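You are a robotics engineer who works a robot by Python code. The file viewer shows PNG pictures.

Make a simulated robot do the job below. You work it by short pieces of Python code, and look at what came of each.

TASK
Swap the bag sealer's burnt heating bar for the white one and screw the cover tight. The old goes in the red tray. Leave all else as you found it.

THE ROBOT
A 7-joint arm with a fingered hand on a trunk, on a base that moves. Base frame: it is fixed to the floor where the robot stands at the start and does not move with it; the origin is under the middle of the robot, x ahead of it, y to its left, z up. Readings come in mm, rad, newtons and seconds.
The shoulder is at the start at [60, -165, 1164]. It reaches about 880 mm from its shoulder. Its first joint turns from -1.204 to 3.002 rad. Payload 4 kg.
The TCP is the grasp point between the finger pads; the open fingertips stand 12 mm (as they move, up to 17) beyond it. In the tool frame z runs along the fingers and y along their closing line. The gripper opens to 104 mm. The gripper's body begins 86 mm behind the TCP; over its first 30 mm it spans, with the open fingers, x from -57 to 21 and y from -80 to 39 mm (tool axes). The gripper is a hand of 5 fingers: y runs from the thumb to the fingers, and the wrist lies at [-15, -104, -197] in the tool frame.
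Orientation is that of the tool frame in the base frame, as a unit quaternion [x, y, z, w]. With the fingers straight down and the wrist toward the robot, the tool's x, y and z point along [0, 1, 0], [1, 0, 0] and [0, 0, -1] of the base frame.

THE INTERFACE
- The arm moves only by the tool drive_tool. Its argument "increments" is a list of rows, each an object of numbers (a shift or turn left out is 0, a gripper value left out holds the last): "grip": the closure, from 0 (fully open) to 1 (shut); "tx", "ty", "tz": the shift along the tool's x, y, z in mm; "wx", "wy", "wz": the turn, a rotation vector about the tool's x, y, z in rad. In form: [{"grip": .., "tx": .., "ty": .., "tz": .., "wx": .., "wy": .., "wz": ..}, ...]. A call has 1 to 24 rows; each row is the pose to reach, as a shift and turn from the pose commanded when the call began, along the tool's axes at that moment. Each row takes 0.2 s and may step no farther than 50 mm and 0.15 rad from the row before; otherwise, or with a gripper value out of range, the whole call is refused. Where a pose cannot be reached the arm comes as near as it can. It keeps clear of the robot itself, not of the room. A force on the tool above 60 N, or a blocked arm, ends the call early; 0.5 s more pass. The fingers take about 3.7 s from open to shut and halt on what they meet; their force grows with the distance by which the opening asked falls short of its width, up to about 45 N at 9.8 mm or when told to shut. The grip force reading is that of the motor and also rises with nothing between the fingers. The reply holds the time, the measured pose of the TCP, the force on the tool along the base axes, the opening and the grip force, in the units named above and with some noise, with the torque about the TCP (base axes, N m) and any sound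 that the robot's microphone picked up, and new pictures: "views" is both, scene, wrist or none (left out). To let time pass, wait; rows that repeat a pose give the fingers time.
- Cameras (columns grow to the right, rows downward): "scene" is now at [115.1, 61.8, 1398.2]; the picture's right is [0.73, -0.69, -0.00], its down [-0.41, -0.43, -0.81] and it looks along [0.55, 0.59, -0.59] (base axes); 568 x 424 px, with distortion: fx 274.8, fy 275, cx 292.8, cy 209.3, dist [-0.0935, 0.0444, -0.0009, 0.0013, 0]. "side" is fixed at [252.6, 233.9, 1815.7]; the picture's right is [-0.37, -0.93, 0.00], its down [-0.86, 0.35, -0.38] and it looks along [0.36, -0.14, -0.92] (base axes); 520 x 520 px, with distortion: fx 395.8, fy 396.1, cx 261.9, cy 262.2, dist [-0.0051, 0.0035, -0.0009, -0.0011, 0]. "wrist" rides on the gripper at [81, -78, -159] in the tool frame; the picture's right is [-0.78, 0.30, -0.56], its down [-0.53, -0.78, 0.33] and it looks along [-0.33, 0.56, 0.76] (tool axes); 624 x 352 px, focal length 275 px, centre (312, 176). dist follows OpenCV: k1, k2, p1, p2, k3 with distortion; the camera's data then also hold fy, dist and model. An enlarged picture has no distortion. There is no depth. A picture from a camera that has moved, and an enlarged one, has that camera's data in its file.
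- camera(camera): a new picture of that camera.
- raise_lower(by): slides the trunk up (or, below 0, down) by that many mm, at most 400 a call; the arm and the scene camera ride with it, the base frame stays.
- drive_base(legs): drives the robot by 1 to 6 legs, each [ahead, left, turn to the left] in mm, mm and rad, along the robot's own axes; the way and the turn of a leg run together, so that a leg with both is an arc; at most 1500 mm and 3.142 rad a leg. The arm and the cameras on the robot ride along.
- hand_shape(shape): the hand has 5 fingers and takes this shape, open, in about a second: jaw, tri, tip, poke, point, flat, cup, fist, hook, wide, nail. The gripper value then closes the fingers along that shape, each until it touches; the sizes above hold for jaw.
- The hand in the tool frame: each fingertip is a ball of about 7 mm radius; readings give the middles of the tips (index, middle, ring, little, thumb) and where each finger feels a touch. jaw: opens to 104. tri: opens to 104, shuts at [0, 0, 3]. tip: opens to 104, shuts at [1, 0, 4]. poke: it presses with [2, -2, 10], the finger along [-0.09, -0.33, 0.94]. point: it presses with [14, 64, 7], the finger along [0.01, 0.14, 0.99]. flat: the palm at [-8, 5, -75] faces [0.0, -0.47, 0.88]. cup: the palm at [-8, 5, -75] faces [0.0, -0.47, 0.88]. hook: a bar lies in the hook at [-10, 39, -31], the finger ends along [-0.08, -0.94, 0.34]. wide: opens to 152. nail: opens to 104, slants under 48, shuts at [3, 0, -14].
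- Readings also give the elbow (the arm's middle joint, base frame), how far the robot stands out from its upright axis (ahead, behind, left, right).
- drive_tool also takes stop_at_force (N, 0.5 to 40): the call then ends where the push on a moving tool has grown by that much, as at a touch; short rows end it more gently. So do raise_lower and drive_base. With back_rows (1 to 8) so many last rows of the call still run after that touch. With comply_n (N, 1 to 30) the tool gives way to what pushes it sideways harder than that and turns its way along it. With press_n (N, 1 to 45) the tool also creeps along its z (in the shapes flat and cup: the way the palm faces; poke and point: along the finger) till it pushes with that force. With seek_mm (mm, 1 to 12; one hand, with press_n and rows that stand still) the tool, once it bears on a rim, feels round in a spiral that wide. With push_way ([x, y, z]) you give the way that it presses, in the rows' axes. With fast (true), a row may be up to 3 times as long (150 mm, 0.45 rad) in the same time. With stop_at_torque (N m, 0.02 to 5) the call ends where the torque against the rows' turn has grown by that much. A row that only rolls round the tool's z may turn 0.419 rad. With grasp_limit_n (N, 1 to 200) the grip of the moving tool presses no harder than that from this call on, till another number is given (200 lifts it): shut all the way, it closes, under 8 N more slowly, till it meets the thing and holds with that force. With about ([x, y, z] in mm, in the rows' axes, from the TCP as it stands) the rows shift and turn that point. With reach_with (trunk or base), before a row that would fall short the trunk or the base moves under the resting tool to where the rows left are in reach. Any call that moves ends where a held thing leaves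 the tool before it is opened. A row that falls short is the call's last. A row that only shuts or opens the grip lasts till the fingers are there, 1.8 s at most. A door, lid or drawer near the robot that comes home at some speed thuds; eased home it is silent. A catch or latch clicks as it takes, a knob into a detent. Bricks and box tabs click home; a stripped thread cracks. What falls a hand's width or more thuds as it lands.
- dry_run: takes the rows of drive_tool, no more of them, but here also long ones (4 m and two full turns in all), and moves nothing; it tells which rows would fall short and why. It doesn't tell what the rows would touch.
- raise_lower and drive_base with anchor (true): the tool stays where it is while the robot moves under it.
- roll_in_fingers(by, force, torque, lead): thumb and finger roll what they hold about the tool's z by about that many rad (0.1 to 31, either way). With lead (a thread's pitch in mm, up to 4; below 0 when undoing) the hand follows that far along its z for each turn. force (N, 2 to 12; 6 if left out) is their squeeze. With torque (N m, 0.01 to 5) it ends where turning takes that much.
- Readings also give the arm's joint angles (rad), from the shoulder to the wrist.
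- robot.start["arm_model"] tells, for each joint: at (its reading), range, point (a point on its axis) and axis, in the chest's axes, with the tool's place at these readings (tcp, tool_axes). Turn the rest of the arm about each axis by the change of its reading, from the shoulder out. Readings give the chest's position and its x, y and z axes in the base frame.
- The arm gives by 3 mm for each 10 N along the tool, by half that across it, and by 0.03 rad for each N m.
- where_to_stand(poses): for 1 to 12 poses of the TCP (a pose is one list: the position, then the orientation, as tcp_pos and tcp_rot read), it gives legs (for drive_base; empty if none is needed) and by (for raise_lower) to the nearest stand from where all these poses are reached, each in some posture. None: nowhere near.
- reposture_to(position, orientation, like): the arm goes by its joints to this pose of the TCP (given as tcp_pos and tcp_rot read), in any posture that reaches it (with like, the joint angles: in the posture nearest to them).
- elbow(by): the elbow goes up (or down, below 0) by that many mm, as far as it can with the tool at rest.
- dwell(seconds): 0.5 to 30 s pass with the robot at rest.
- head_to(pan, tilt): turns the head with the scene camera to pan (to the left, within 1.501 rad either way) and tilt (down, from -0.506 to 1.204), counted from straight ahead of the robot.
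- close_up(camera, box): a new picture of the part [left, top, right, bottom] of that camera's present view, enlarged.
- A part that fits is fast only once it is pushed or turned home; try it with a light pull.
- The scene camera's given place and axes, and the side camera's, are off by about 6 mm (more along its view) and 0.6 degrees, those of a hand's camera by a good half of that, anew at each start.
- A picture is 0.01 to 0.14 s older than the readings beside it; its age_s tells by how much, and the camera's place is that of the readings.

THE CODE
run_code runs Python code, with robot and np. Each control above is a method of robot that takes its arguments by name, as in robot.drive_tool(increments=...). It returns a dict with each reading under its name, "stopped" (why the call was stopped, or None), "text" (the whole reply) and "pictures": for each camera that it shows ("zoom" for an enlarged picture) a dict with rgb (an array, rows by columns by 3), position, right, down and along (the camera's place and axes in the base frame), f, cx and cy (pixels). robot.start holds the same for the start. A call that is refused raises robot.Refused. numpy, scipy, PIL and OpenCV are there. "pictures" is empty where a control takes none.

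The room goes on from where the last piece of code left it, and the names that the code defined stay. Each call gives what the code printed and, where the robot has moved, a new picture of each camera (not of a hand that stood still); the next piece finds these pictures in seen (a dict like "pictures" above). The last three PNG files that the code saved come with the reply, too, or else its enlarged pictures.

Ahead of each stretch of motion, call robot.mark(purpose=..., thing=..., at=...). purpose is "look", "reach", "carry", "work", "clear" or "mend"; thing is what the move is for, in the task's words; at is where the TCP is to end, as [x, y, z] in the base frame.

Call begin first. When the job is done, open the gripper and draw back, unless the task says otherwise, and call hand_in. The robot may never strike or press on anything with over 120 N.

Request:
begin()

```text
The code runs in /workdir/runs/start0.
time: 0.0
tcp_pos: [432.4, -291.0, 1045.5]
tcp_rot: [0.707, 0.707, 0.001, -0.001]
wrist_force: [-0.1, 0.0, 0.3]
wrist_torque: [0.02, 0.03, -0.01]
grip_width: 103.6
grip_force: 0.1
shape: jaw
fingertips: [[5.9, 57.9, 3.5], [-11.1, 58.9, 4.2], [-27.8, 58.8, -0.1], [-43.0, 56.2, -18.5], [0.0, -58.2, 1.8]]
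joint angles: [1.323, 1.543, -1.021, 2.292, -1.82, 1.33, -2.37]
elbow: [88.1, -504.3, 1166.8]
trunk travel left (down, up): [-659.0, 251.0]
robot x, y, heading: [-0.2, -2.8, 0.0]
stands out: [507.0, 240.0, 240.0, 577.0]
chest position: [1.7, -3.9, 1164.8]
chest axes: [[1.0, 0.0, -0.0012], [0.0, 1.0, 0.0036], [0.0012, -0.0036, 1.0]]
head pan, tilt: [0.812, 0.632]
at 0 s; pictures: scene, wrist, side
```

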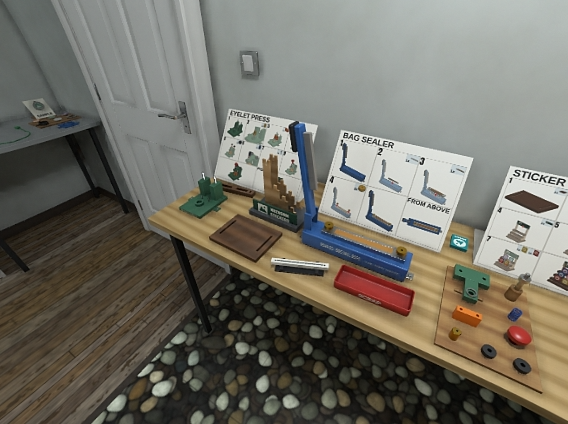

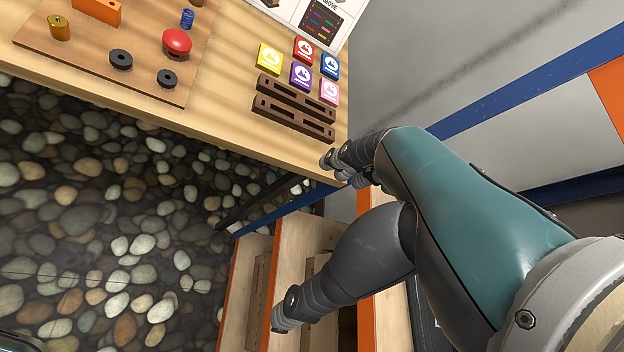

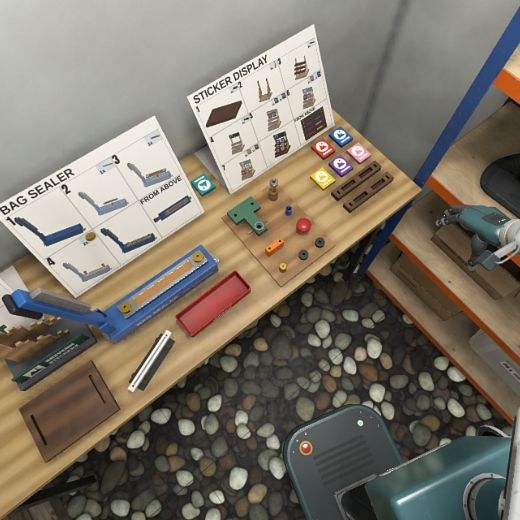

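```python
from PIL import Image
print(robot.start.keys())
print(robot.start['arm_model'])
def save(p,name,scale=1):
    im=Image.fromarray(p['rgb'].astype(np.uint8))
    if scale!=1: im=im.resize((int(im.width*scale),int(im.height*scale)),Image.LANCZOS)
    im.save(name)
r=robot.close_up(camera='scene',box=[320,125,480,255]); z1=r['pictures']['zoom']; save(z1,'a.png'); print(r['text']); print(z1['rgb'].shape)
r=robot.close_up(camera='scene',box=[260,200,430,325]); z2=r['pictures']['zoom']; save(z2,'b.png')
r=robot.close_up(camera='side',box=[85,230,265,410]); z3=r['pictures']['zoom']; save(z3,'c.png')
```

```text
dict_keys(['stopped', 'text', 'time', 'tcp_pos', 'tcp_rot', 'wrist_force', 'wrist_torque', 'grip_width', 'grip_force', 'shape', 'fingertips', 'joint angles', 'elbow', 'trunk travel left (down, up)', 'robot x, y, heading', 'stands out', 'chest position', 'chest axes', 'head pan, tilt', 'pictures', 'arm_model'])
{'at': [1.32366, 1.54322, -1.02172, 2.29127, -1.82055, 1.33064, -2.37086], 'range': [[-1.15192, 2.96706], [-0.40143, 2.56563], [-2.56563, 2.56563], [0.03491, 2.51327], [-2.86234, 2.86234], [-2.00713, 2.00713], [-3.00197, 3.00197]], 'point': [[58.6, -90.8, 0.3], [58.6, -160.8, 0.6], [61.3, -262.8, 0.2], [86.7, -500.2, 5.5], [171.3, -445.5, 32.5], [323.5, -298.0, 81.8], [356.7, -298.2, 38.0]], 'axis': [[0.0, -1.0, 0.0036], [-0.2434, -0.0035, -0.9699], [0.0267, -0.9996, -0.0031], [-0.2984, -0.011, 0.9544], [0.6994, 0.678, 0.2265], [-0.5556, 0.7149, -0.4245], [0.6032, -0.0048, -0.7976]], 'slides': [False, False, False, False, False, False, False], 'tcp': [428.3, -284.2, -115.3], 'tool_axes': [[0.0001, 1.0, -0.006], [1.0, -0.0001, 0.0017], [0.0017, -0.006, -1.0]]}
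3.12 times; it has an f, cx and cy of its own
(421, 568, 3)
at 0 s; pictures: a.png, b.png, c.png
```

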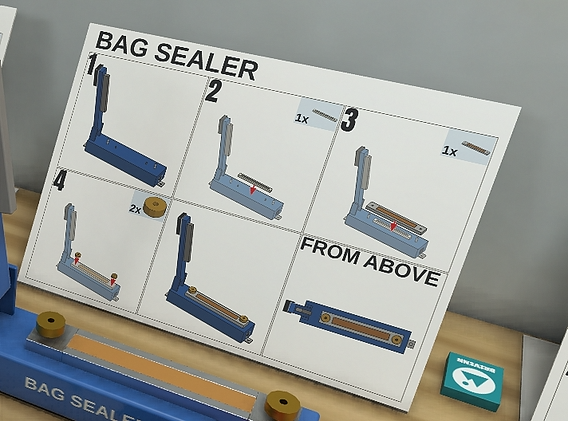

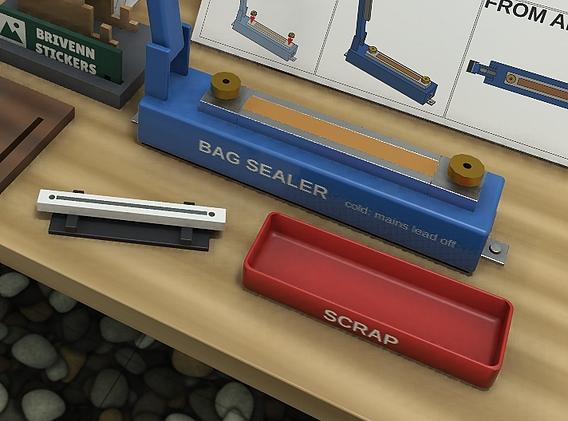

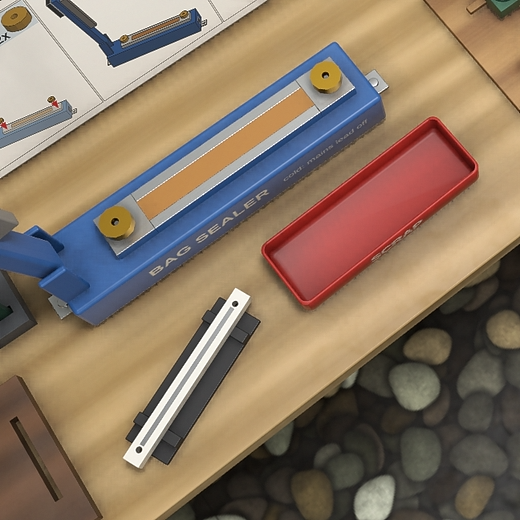

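```python
r=robot.close_up(camera='scene',box=[368,150,422,195]); save(r['pictures']['zoom'],'a.png',1.6)
r=robot.close_up(camera='scene',box=[412,158,472,206]); save(r['pictures']['zoom'],'b.png',1.6)
r=robot.close_up(camera='side',box=[55,130,200,280]); save(r['pictures']['zoom'],'c.png',1.8)
```

```text
at 0 s; pictures: a.png, b.png, c.png
```

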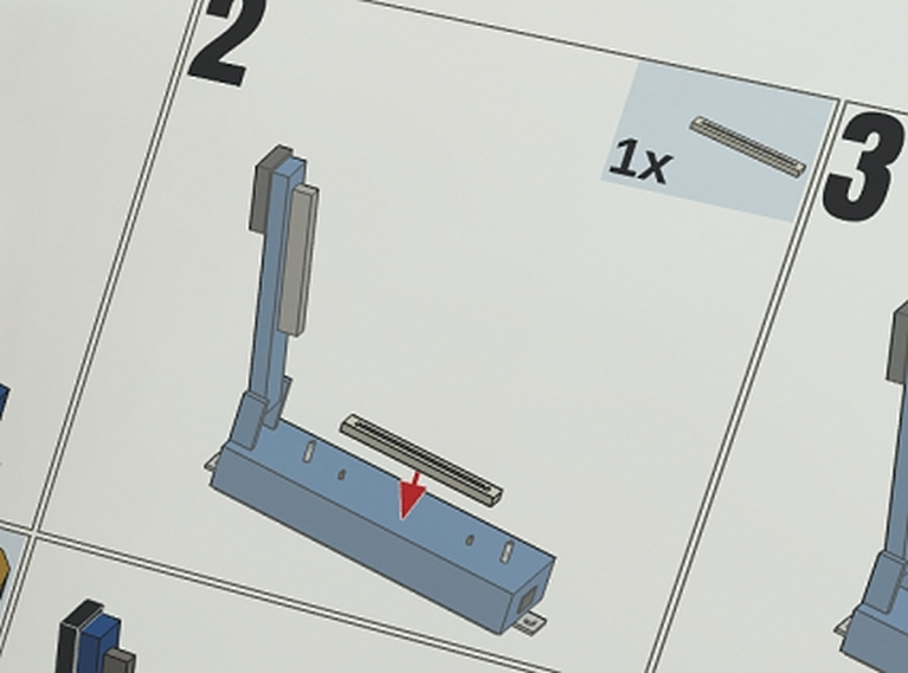

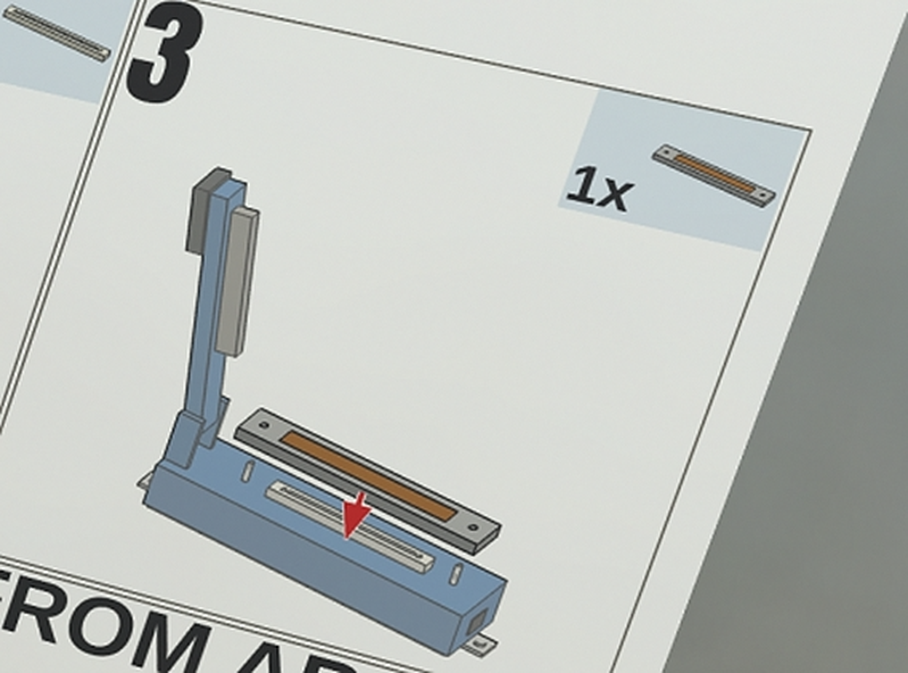

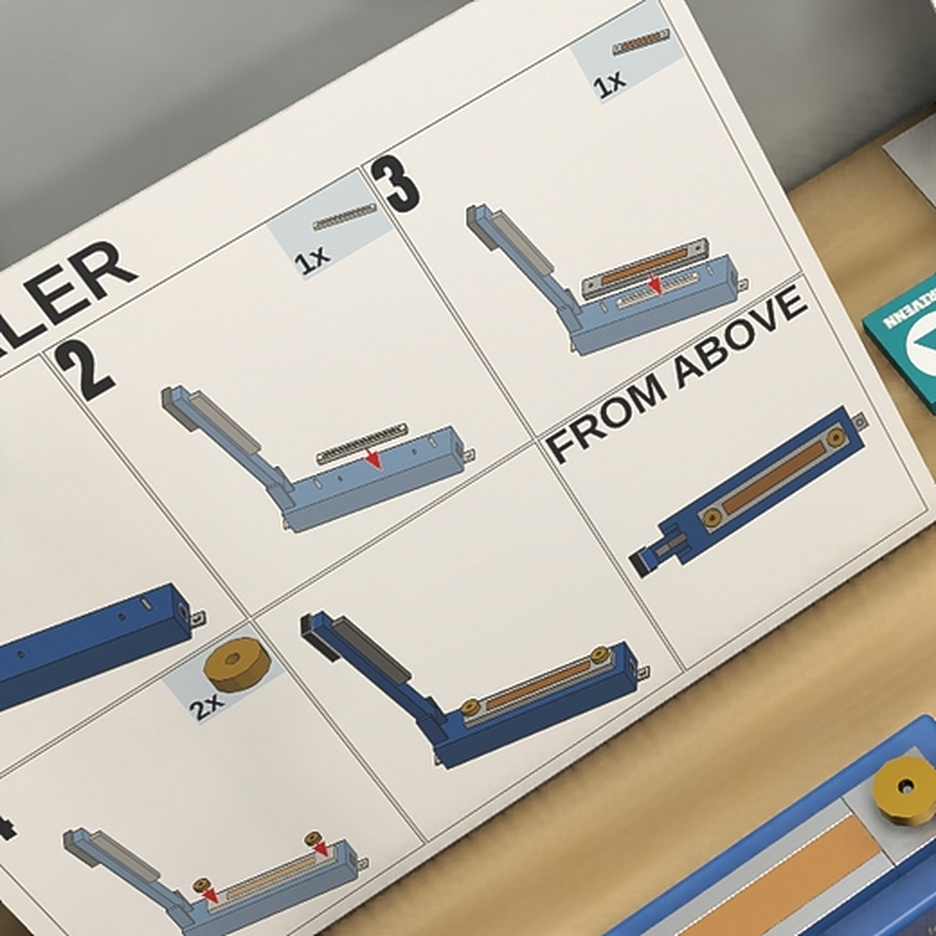

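```python
import cv2
def zoom(cam,box):
    r=robot.close_up(camera=cam,box=[int(b) for b in box]); return r['pictures']['zoom']
Z={}
Z['sc_L']=zoom('scene',[295,205,370,261])
Z['sc_R']=zoom('scene',[360,230,435,286])
Z['sc_bar']=zoom('scene',[262,240,337,296])
Z['si_L']=zoom('side',[88,268,175,355])
Z['si_R']=zoom('side',[150,222,237,309])
Z['si_bar']=zoom('side',[108,318,195,405])
for k in Z: print(k,Z[k]['rgb'].shape,{a:Z[k][a] for a in Z[k] if a!='rgb'})
save(Z['sc_L'],'a.png',2);save(Z['sc_R'],'b.png',2);save(Z['sc_bar'],'c.png',2)
```

```text
sc_L (421, 568, 3) {'position': array([ 115.1,   61.8, 1398.2]), 'right': array([ 0.7254, -0.6883, -0.0034]), 'down': array([-0.4077, -0.4257, -0.8078]), 'along': array([ 0.5546,  0.5874, -0.5894]), 'f': 2047.6, 'cx': -14.6, 'cy': 31.8, 'age_s': 0.05}
sc_R (421, 568, 3) {'position': array([ 115.1,   61.8, 1398.2]), 'right': array([ 0.7254, -0.6883, -0.0034]), 'down': array([-0.4077, -0.4257, -0.8078]), 'along': array([ 0.5546,  0.5874, -0.5894]), 'f': 1987.1, 'cx': -488.5, 'cy': -149.9, 'age_s': 0.05}
sc_bar (421, 568, 3) {'position': array([ 115.1,   61.8, 1398.2]), 'right': array([ 0.7254, -0.6883, -0.0034]), 'down': array([-0.4077, -0.4257, -0.8078]), 'along': array([ 0.5546,  0.5874, -0.5894]), 'f': 2035.0, 'cx': 234.0, 'cy': -227.9, 'age_s': 0.05}
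si_L (520, 520, 3) {'position': array([ 252.6,  233.9, 1815.7]), 'right': array([-0.3743, -0.9273,  0.    ]), 'down': array([-0.8565,  0.3457, -0.3833]), 'along': array([ 0.3554, -0.1435, -0.9236]), 'f': 2365.2, 'cx': 1038.9, 'cy': -35.0, 'age_s': 0.023}
si_R (520, 520, 3) {'position': array([ 252.6,  233.9, 1815.7]), 'right': array([-0.3743, -0.9273,  0.    ]), 'down': array([-0.8565,  0.3457, -0.3833]), 'along': array([ 0.3554, -0.1435, -0.9236]), 'f': 2365.2, 'cx': 668.6, 'cy': 240.0, 'age_s': 0.023}
si_bar (520, 520, 3) {'position': array([ 252.6,  233.9, 1815.7]), 'right': array([-0.3743, -0.9273,  0.    ]), 'down': array([-0.8565,  0.3457, -0.3833]), 'along': array([ 0.3554, -0.1435, -0.9236]), 'f': 2360.8, 'cx': 918.4, 'cy': -332.7, 'age_s': 0.023}
at 0 s; pictures: a.png, b.png, c.png
```

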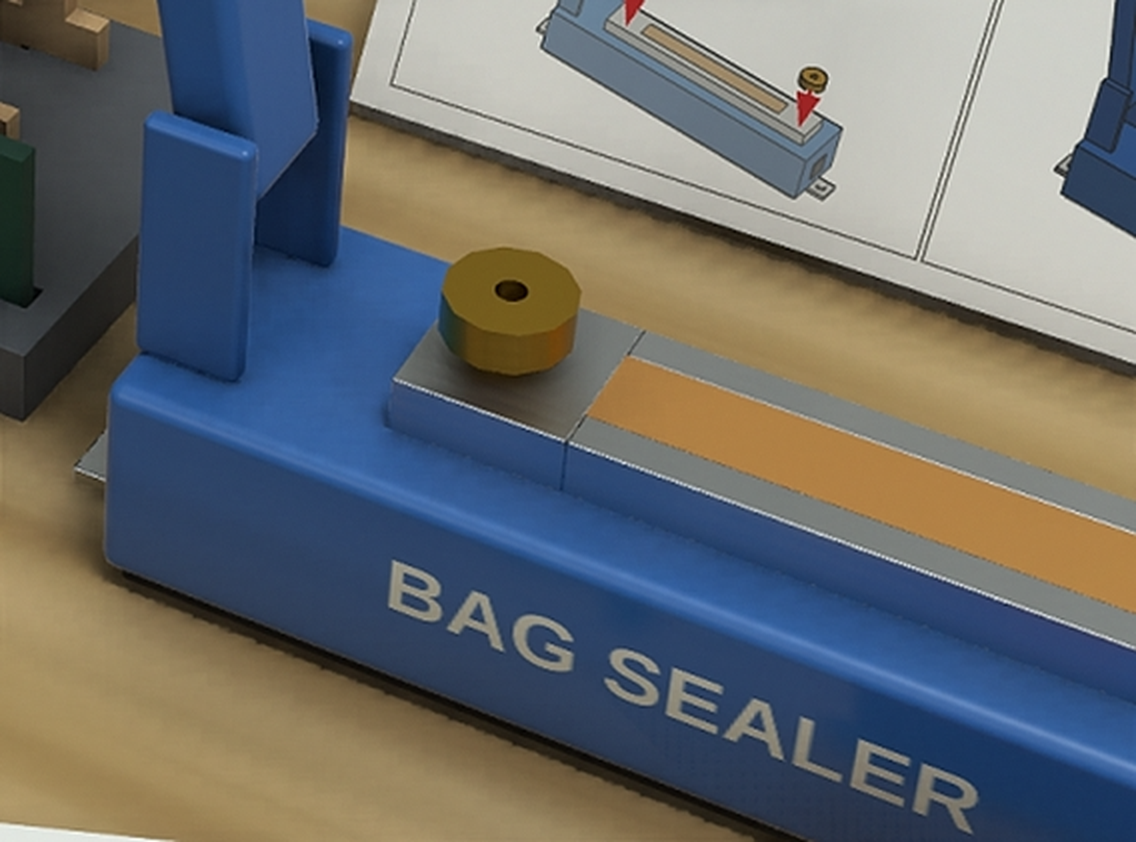

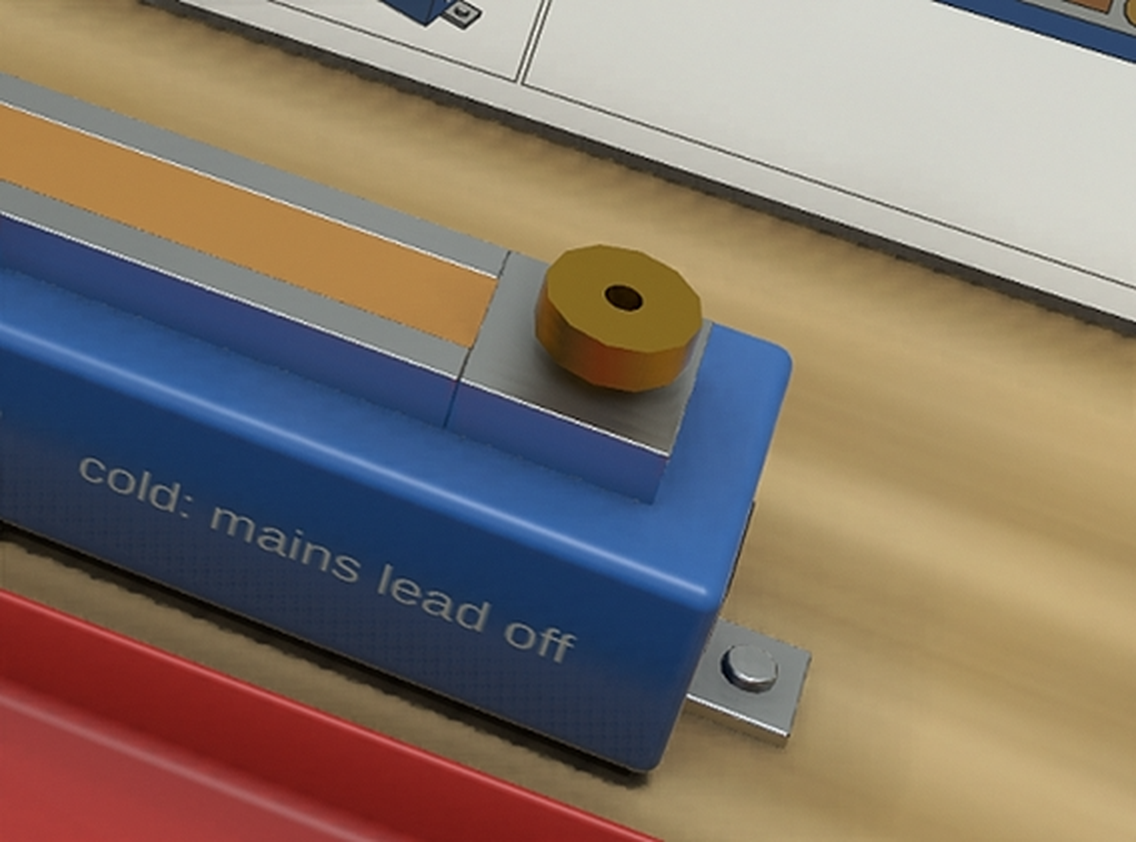

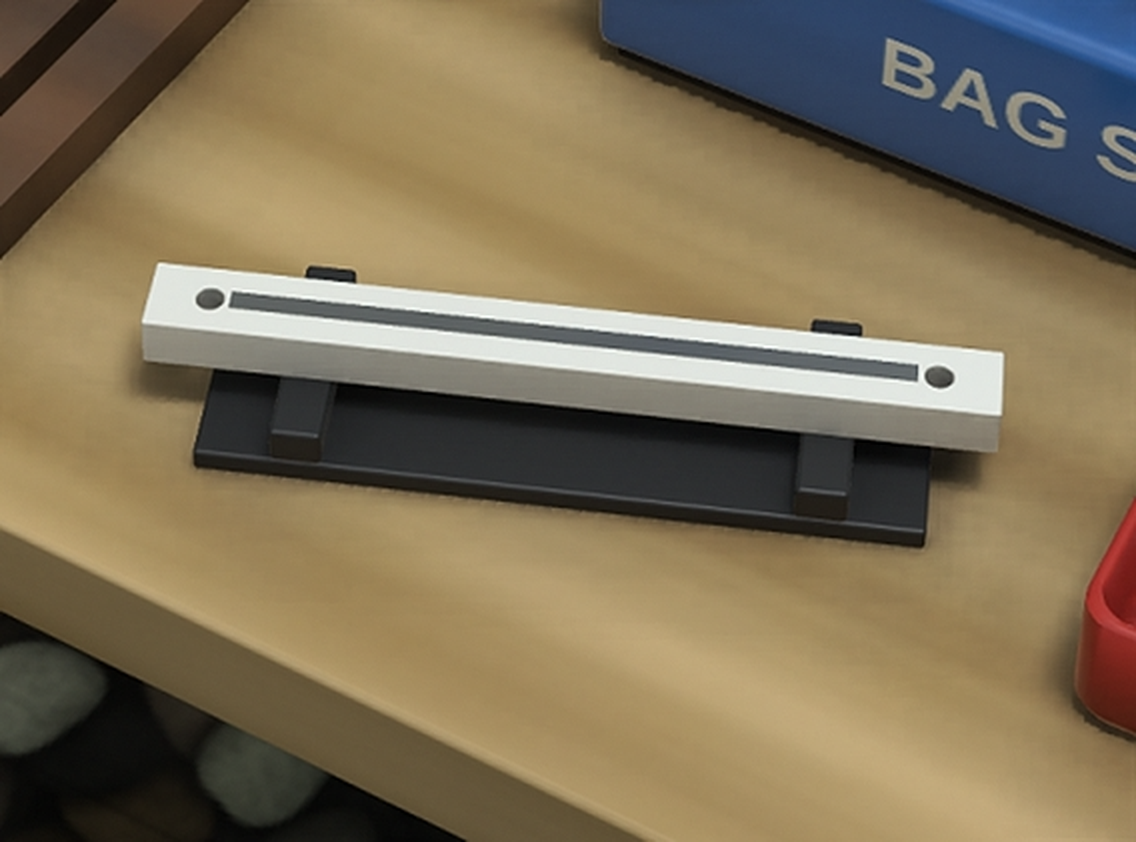

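```python
save(Z['si_L'],'a.png',2);save(Z['si_R'],'b.png',2);save(Z['si_bar'],'c.png',2)
```

```text
at 0 s; pictures: a.png, b.png, c.png
```

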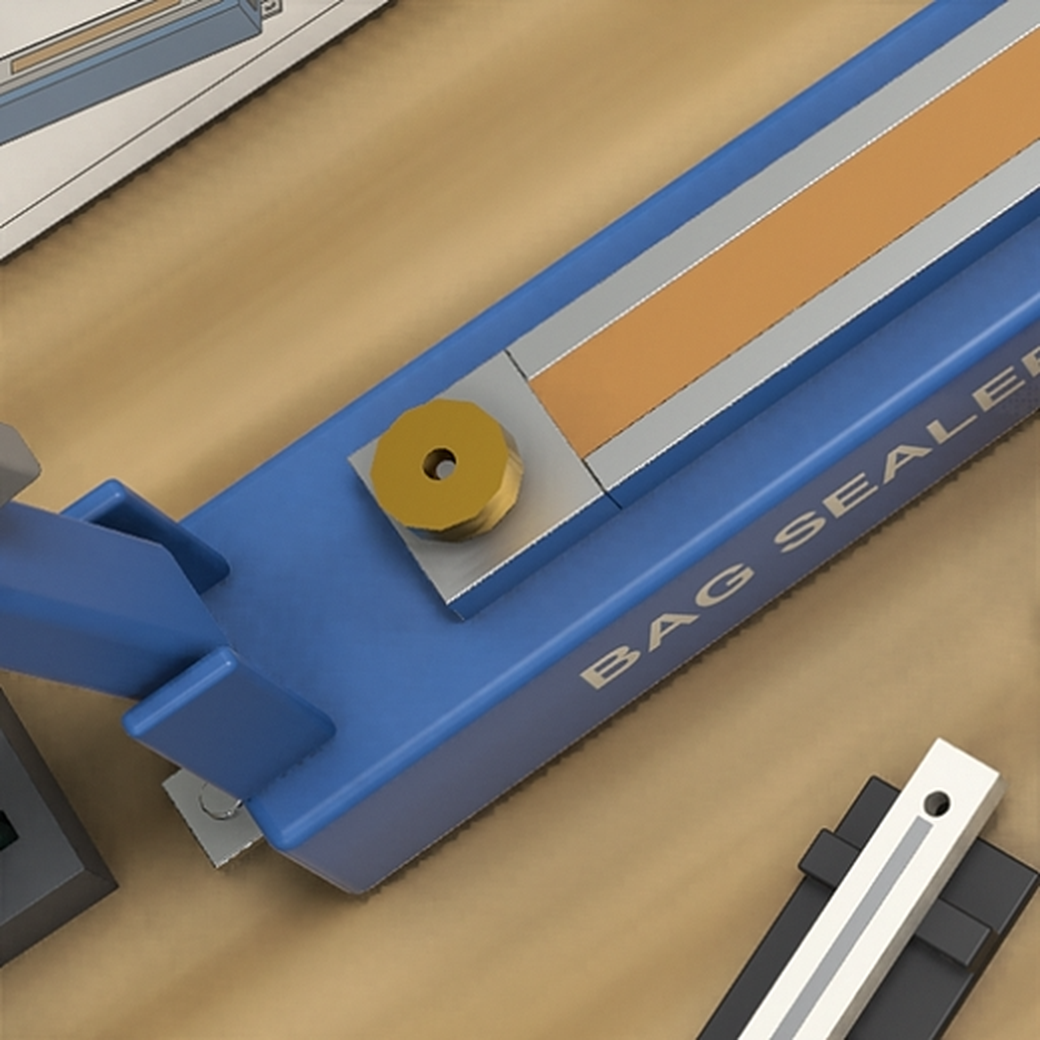

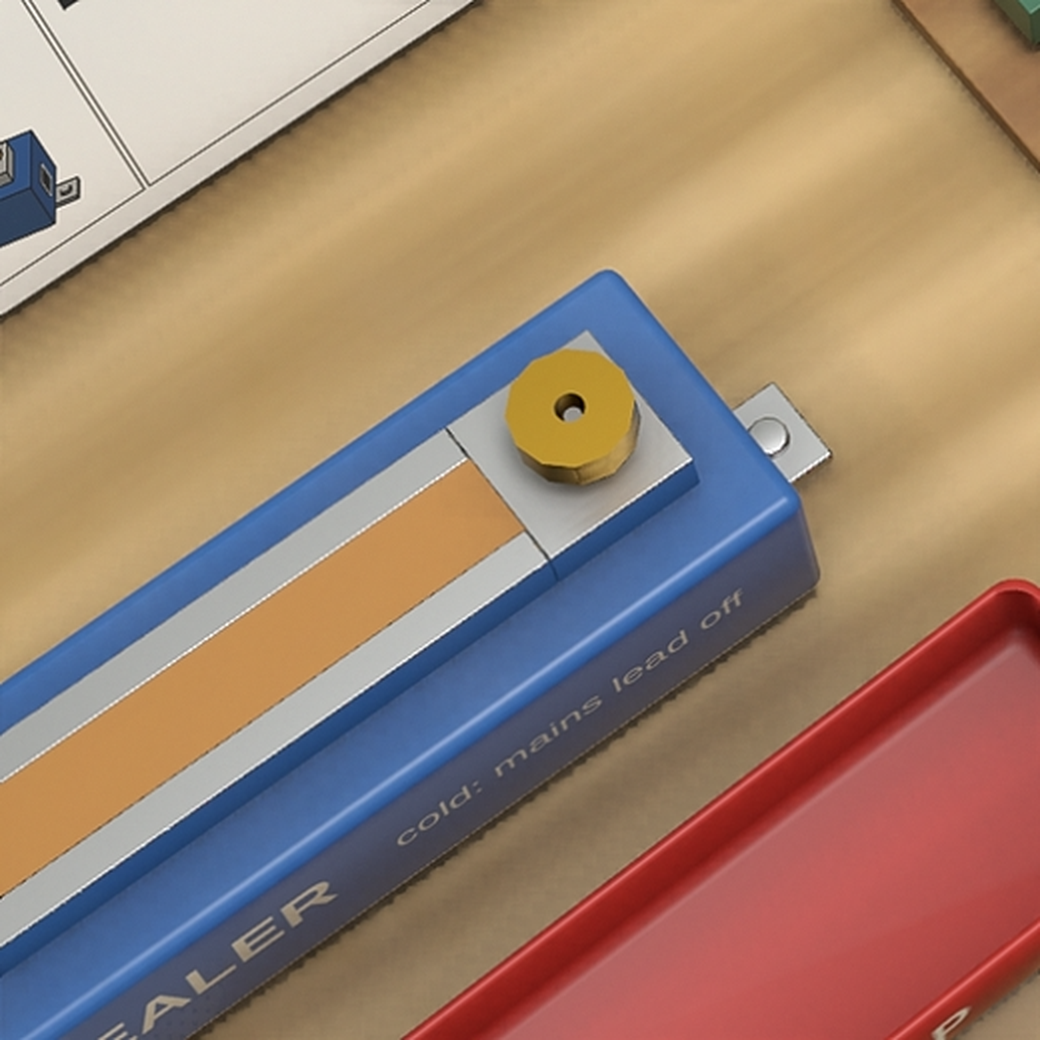

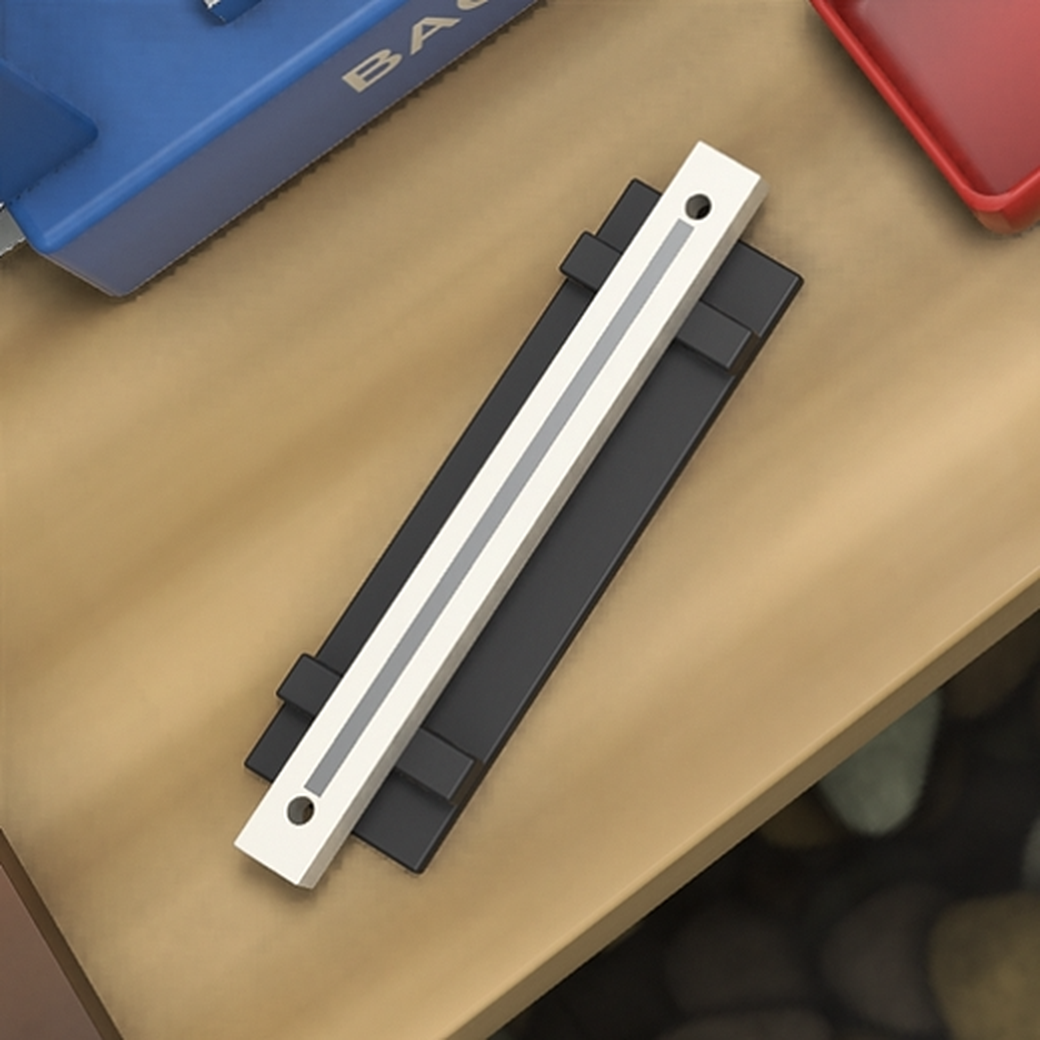

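```python
np.set_printoptions(precision=2,suppress=True,linewidth=160)
def ray(p,u,v,s=1):
    u=(u+0.5)/s-0.5; v=(v+0.5)/s-0.5
    d=np.array(p['along'])+np.array(p['right'])*(u-p['cx'])/p['f']+np.array(p['down'])*(v-p['cy'])/p['f']
    return np.array(p['position'],float),d/np.linalg.norm(d)
def tri(*rays):
    A=np.zeros((3,3));b=np.zeros(3)
    for o,d in rays:
        M=np.eye(3)-np.outer(d,d);A+=M;b+=M@o
    x=np.linalg.solve(A,b)
    return x,[round(float(np.linalg.norm(np.cross(x-o,d))),2) for o,d in rays]
def onz(r,z):
    o,d=r; return o+d*(z-o[2])/d[2]
def proj(p,X,s=1):
    d=np.array(X)-p['position']; z=d@p['along']
    return np.array([(p['cx']+p['f']*(d@p['right'])/z+.5)*s-.5,(p['cy']+p['f']*(d@p['down'])/z+.5)*s-.5])
M0={
'nutL':(('sc_L',511,290),('si_L',438,463)),
'nutR':(('sc_R',623,297),('si_R',569,407)),
'covFL':(('sc_L',393,380),('si_L',447,603)),
'covFLb':(('sc_L',388,426),('si_L',462,621)),
'seamLF':(('sc_L',568,441),('si_L',606,491)),
'seamLB':(('sc_L',645,331),('si_L',506,349)),
'covFR':(('sc_R',669,456),('si_R',693,460)),
'covBR':(('sc_R',713,322),('si_R',588,330)),
'seamRF':(('sc_R',459,378),('si_R',550,560)),
'seamRB':(('sc_R',510,251),('si_R',447,428)),
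'tabF':(('sc_R',789,736),('si_R',831,454)),
'tabB':(('sc_R',811,651),('si_R',774,382)),
'holeL':(('sc_bar',210,298),('si_bar',300,810)),
'holeR':(('sc_bar',939,376),('si_bar',698,206)),
'barBL':(('sc_bar',158,263),('si_bar',234,845)),
'barFL':(('sc_bar',142,322),('si_bar',299,883)),
'barBR':(('sc_bar',1004,352),('si_bar',699,141)),
'barFR':(('sc_bar',1002,415),('si_bar',760,177)),
'barFRb':(('sc_bar',997,451),('si_bar',768,190)),
'barFLb':(('sc_bar',143,360),('si_bar',311,889)),
'standFR':(('sc_bar',924,546),('si_bar',804,282)),
'standFL':(('sc_bar',194,466),('si_bar',421,874)),
}
P0={}
for k,(a,b) in M0.items():
    P0[k],e=tri(ray(Z[a[0]],a[1],a[2],2),ray(Z[b[0]],b[1],b[2],2)); print(k,P0[k],e)
n=np.linalg.norm
print(n(P0['nutL']-P0['nutR']),n(P0['holeL']-P0['holeR']),n(P0['barBL']-P0['barBR']),n(P0['barBL']-P0['barFL']),n(P0['covFL']-P0['covFR']),n(P0['covFR']-P0['covBR']))
d=P0['nutR']-P0['nutL'];print(np.degrees(np.arctan2(d[1],d[0])))
d=P0['holeR']-P0['holeL'];print(np.degrees(np.arctan2(d[1],d[0])))
Z['sc_all']=zoom('scene',[190,100,500,340]);Z['si_all']=zoom('side',[0,170,310,480])
save(Z['sc_all'],'a.png',2);save(Z['si_all'],'b.png',2)
```

```text
nutL [626.22 444.63 883.16] [2.0, 2.0]
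nutR [688.55 238.53 880.41] [3.24, 3.24]
covFL [602.59 453.69 868.13] [1.97, 1.97]
covFLb [602.58 454.45 855.55] [1.67, 1.67]
seamLF [613.05 417.31 868.83] [2.17, 2.17]
seamLB [651.13 428.85 867.72] [2.16, 2.16]
covFR [673.26 217.57 865.99] [3.28, 3.28]
covBR [711.85 228.92 864.84] [3.32, 3.32]
seamRF [662.21 253.58 867.02] [3.11, 3.11]
seamRB [700.65 264.77 865.66] [3.19, 3.19]
tabF [691.46 186.17 801.23] [3.44, 3.44]
tabB [713.23 192.64 801.98] [3.68, 3.68]
holeL [449.93 486.7  828.84] [1.32, 1.32]
holeR [537.12 378.82 826.82] [2.34, 2.34]
barBL [448.46 500.52 828.91] [1.14, 1.14]
barFL [436.25 490.27 829.66] [1.33, 1.33]
barBR [550.56 374.6  826.49] [2.22, 2.22]
barFR [538.4  364.82 826.47] [2.14, 2.14]
barFRb [538.13 365.17 816.6 ] [1.9, 1.9]
barFLb [436.4  491.17 818.48] [1.24, 1.24]
standFR [519.35 365.45 805.18] [2.08, 2.08]
standFL [432.93 472.75 806.68] [1.38, 1.38]
215.33494818910515 138.72590975792178 162.13029777884483 15.958672239698203 246.4777958320489 40.24891292821488
-73.17136712529276
-51.054174016389474
at 0 s; pictures: a.png, b.png
```

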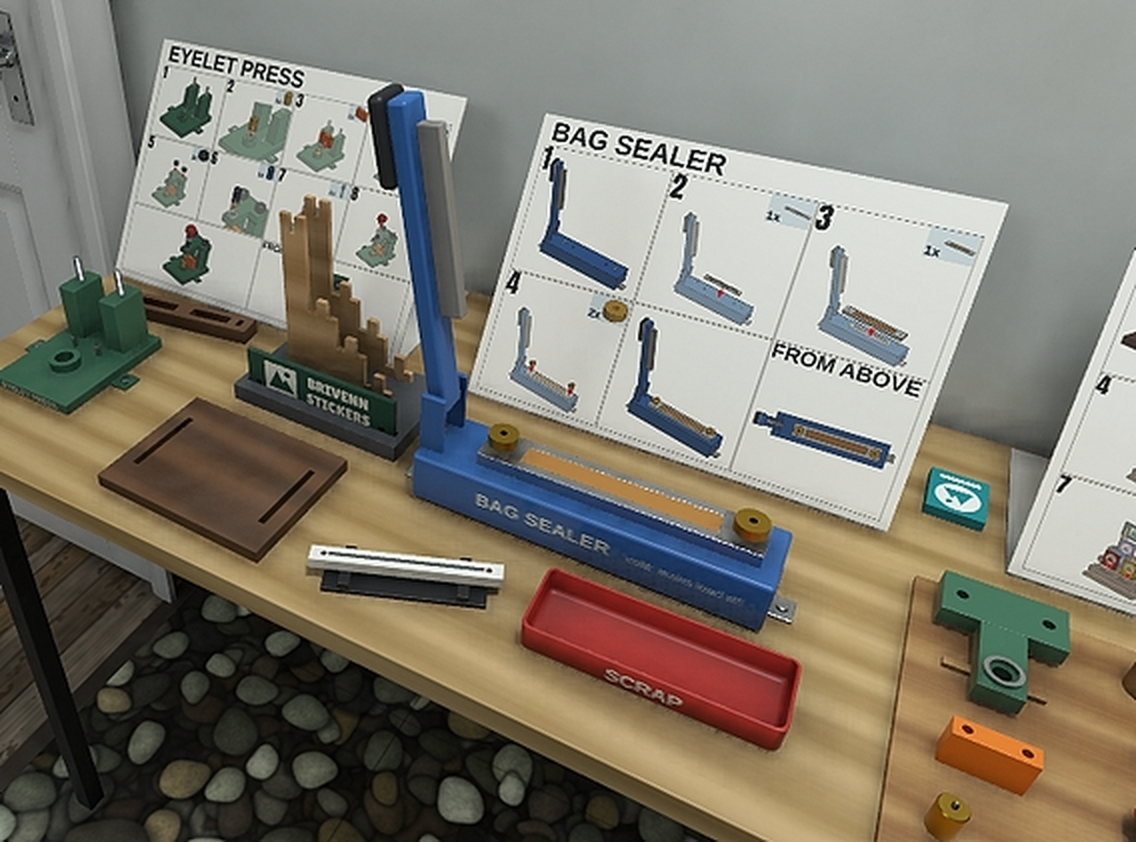

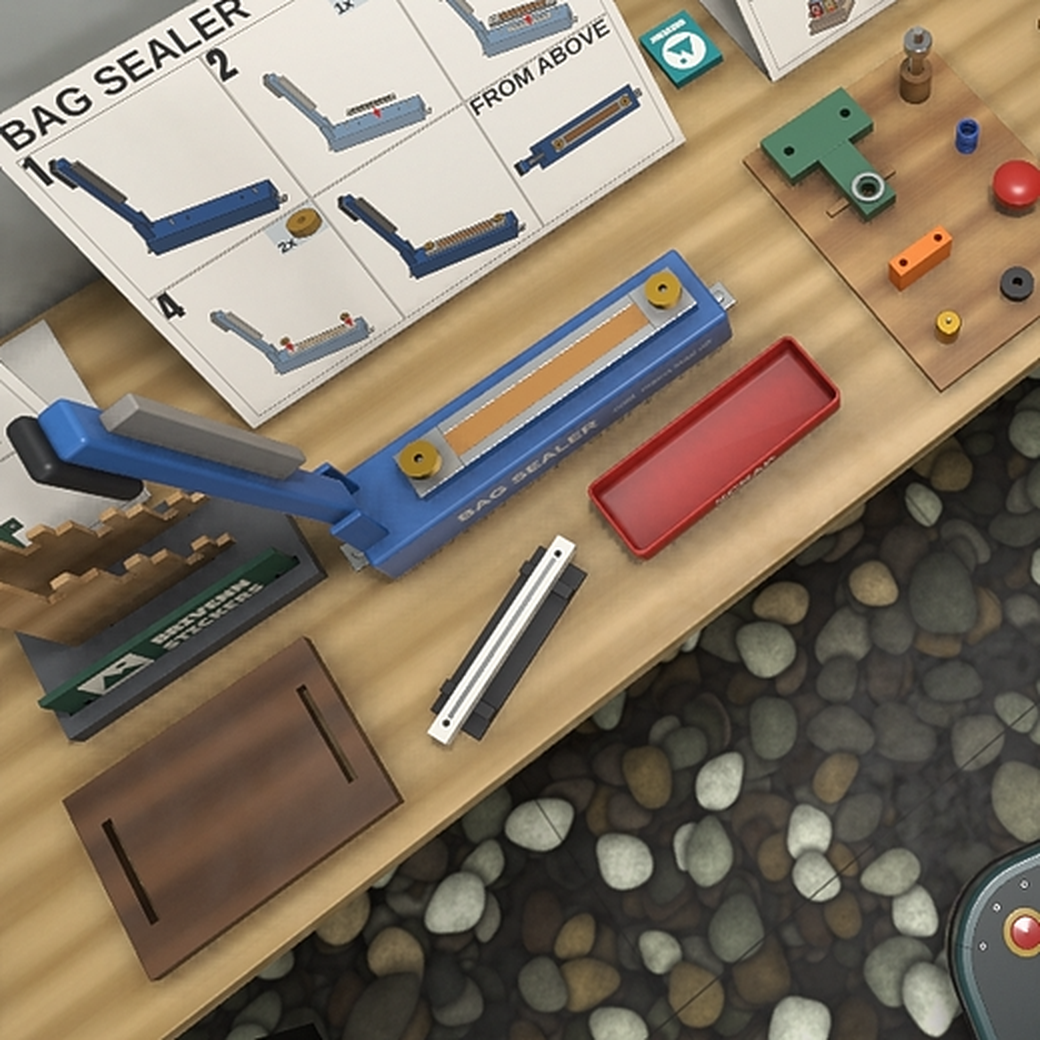

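```python
M1={
'armtop':((408,97),(62,425)),
'padtopF':((441,123),(128,428)),
'padbotF':((459,319),(292,477)),
'trayBL':((553,570),(590,490)),
'trayFL':((523,620),(641,556)),
'trayFR':((785,734),(840,399)),
'trayBR':((802,661),(788,337)),
'cardBR':((887,528),(686,141)),
'cardBL':((467,390),(254,425)),
'brownR':((346,463),(305,637)),
'brownF':((257,552),(400,799)),
'boardBL':((915,576),(743,161)),
}
for k,(a,b) in M1.items():
    P0[k],e=tri(ray(Z['sc_all'],*a,2),ray(Z['si_all'],*b,2)); print(k,P0[k],e)
ax=(P0['nutL']-P0['nutR']);ax[2]=0;ax/=n(ax); ay=np.array([ax[1],-ax[0],0]); C=(P0['nutL']+P0['nutR'])/2
print(ax,ay,C)
def loc(p): return np.array([(p-C)@ax,(p-C)@ay,p[2]])
for k in P0: print(k,loc(P0[k]))
for uv in [(160,1038),(600,700),(1038,362)]:
    p=onz(ray(Z['si_all'],*uv,2),800);print('edge',p,loc(p))
for uv in [(950,930),(975,870),(1038,840)]:
    print('base',onz(ray(Z['si_all'],*uv,2),250),onz(ray(Z['si_all'],*uv,2),350))
Z['si_rob']=zoom('side',[260,260,520,520]);save(Z['si_rob'],'a.png',2)
Z['si_h']=zoom('side',[380,150,520,290]);save(Z['si_h'],'b.png',2)
print(robot.start['pictures']['wrist'].keys(),{a:b for a,b in robot.start['pictures']['wrist'].items() if a!='rgb'})
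```

```text
armtop [ 600.29  545.85 1163.51] [0.44, 0.44]
padtopF [ 595.8   515.18 1152.65] [5.52, 5.52]
padbotF [606.85 495.28 987.15] [4.11, 4.11]
trayBL [574.39 342.11 828.55] [2.45, 2.45]
trayFL [508.49 320.72 840.26] [2.46, 2.46]
trayFR [572.17 138.89 826.25] [2.55, 2.55]
trayBR [635.03 158.74 829.88] [2.54, 2.54]
cardBR [847.71 176.49 806.95] [3.99, 3.99]
cardBL [731.99 577.39 805.38] [3.47, 3.47]
brownR [551.51 572.63 813.07] [2.07, 2.07]
brownF [413.58 531.71 822.36] [1.34, 1.34]
boardBL [813.18 136.92 802.38] [4.08, 4.08]
[-0.29  0.96  0.  ] [0.96 0.29 0.  ] [657.39 341.58 881.79]
nutL [107.66  -0.   883.16]
nutR [-107.66   -0.    880.41]
covFL [123.17 -19.99 868.13]
covFLb [123.91 -19.78 855.55]
seamLF [ 85.32 -20.52 868.83]
seamLB [ 85.34  19.28 867.72]
covFR [-123.3   -20.71  865.99]
covBR [-123.61   19.52  864.84]
seamRF [-85.63 -20.87 867.02]
seamRB [-86.05  19.18 865.66]
tabF [-158.62  -12.38  801.23]
tabB [-158.73   10.33  801.98]
holeL [ 198.96 -156.56  828.84]
holeR [  70.46 -104.33  826.82]
barBL [ 212.62 -153.96  828.91]
barFL [ 206.34 -168.62  829.66]
barBR [ 62.53 -92.69 826.49]
barFR [  56.69 -107.16  826.47]
barFRb [  57.11 -107.32  816.6 ]
barFLb [ 207.16 -168.22  818.48]
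standFR [  62.81 -125.21  805.18]
standFL [ 190.54 -176.87  806.68]
armtop [ 212.06    4.48 1163.51]
padtopF [ 184.     -8.69 1152.65]
padbotF [161.75  -3.88 987.15]
trayBL [ 24.54 -79.29 828.55]
trayFL [  23.14 -148.56  840.26]
trayFR [-169.34 -140.25  826.25]
trayBR [-168.54  -74.33  829.88]
cardBR [-213.12  134.38  806.95]
cardBL [204.11 139.68 805.38]
brownR [251.81 -34.45 813.07]
brownF [ 252.58 -178.32  822.36]
boardBL [-241.     89.87  802.38]
edge [330.68 725.18 800.  ] [ 461.76 -201.66  800.  ]
edge [430.24 383.71 800.  ] [ 106.09 -205.22  800.  ]
edge [551.14 -27.3  800.  ] [-322.32 -208.49  800.  ]
base [158.9  188.66 250.  ] [164.88 191.55 350.  ]
base [203.1  140.18 250.  ] [206.27 146.17 350.  ]
base [205.02  64.02 250.  ] [208.06  74.87 350.  ]
dict_keys(['position', 'right', 'down', 'along', 'f', 'cx', 'cy', 'age_s', 'rgb']) {'position': array([ 352.2, -209. , 1203.4]), 'right': array([ 0.3 , -0.78,  0.56]), 'down': array([-0.78, -0.53, -0.33]), 'along': array([ 0.55, -0.33, -0.76]), 'f': 275.2, 'cx': 312.0, 'cy': 176.0, 'age_s': 0.048}
at 0 s; pictures: a.png, b.png
```

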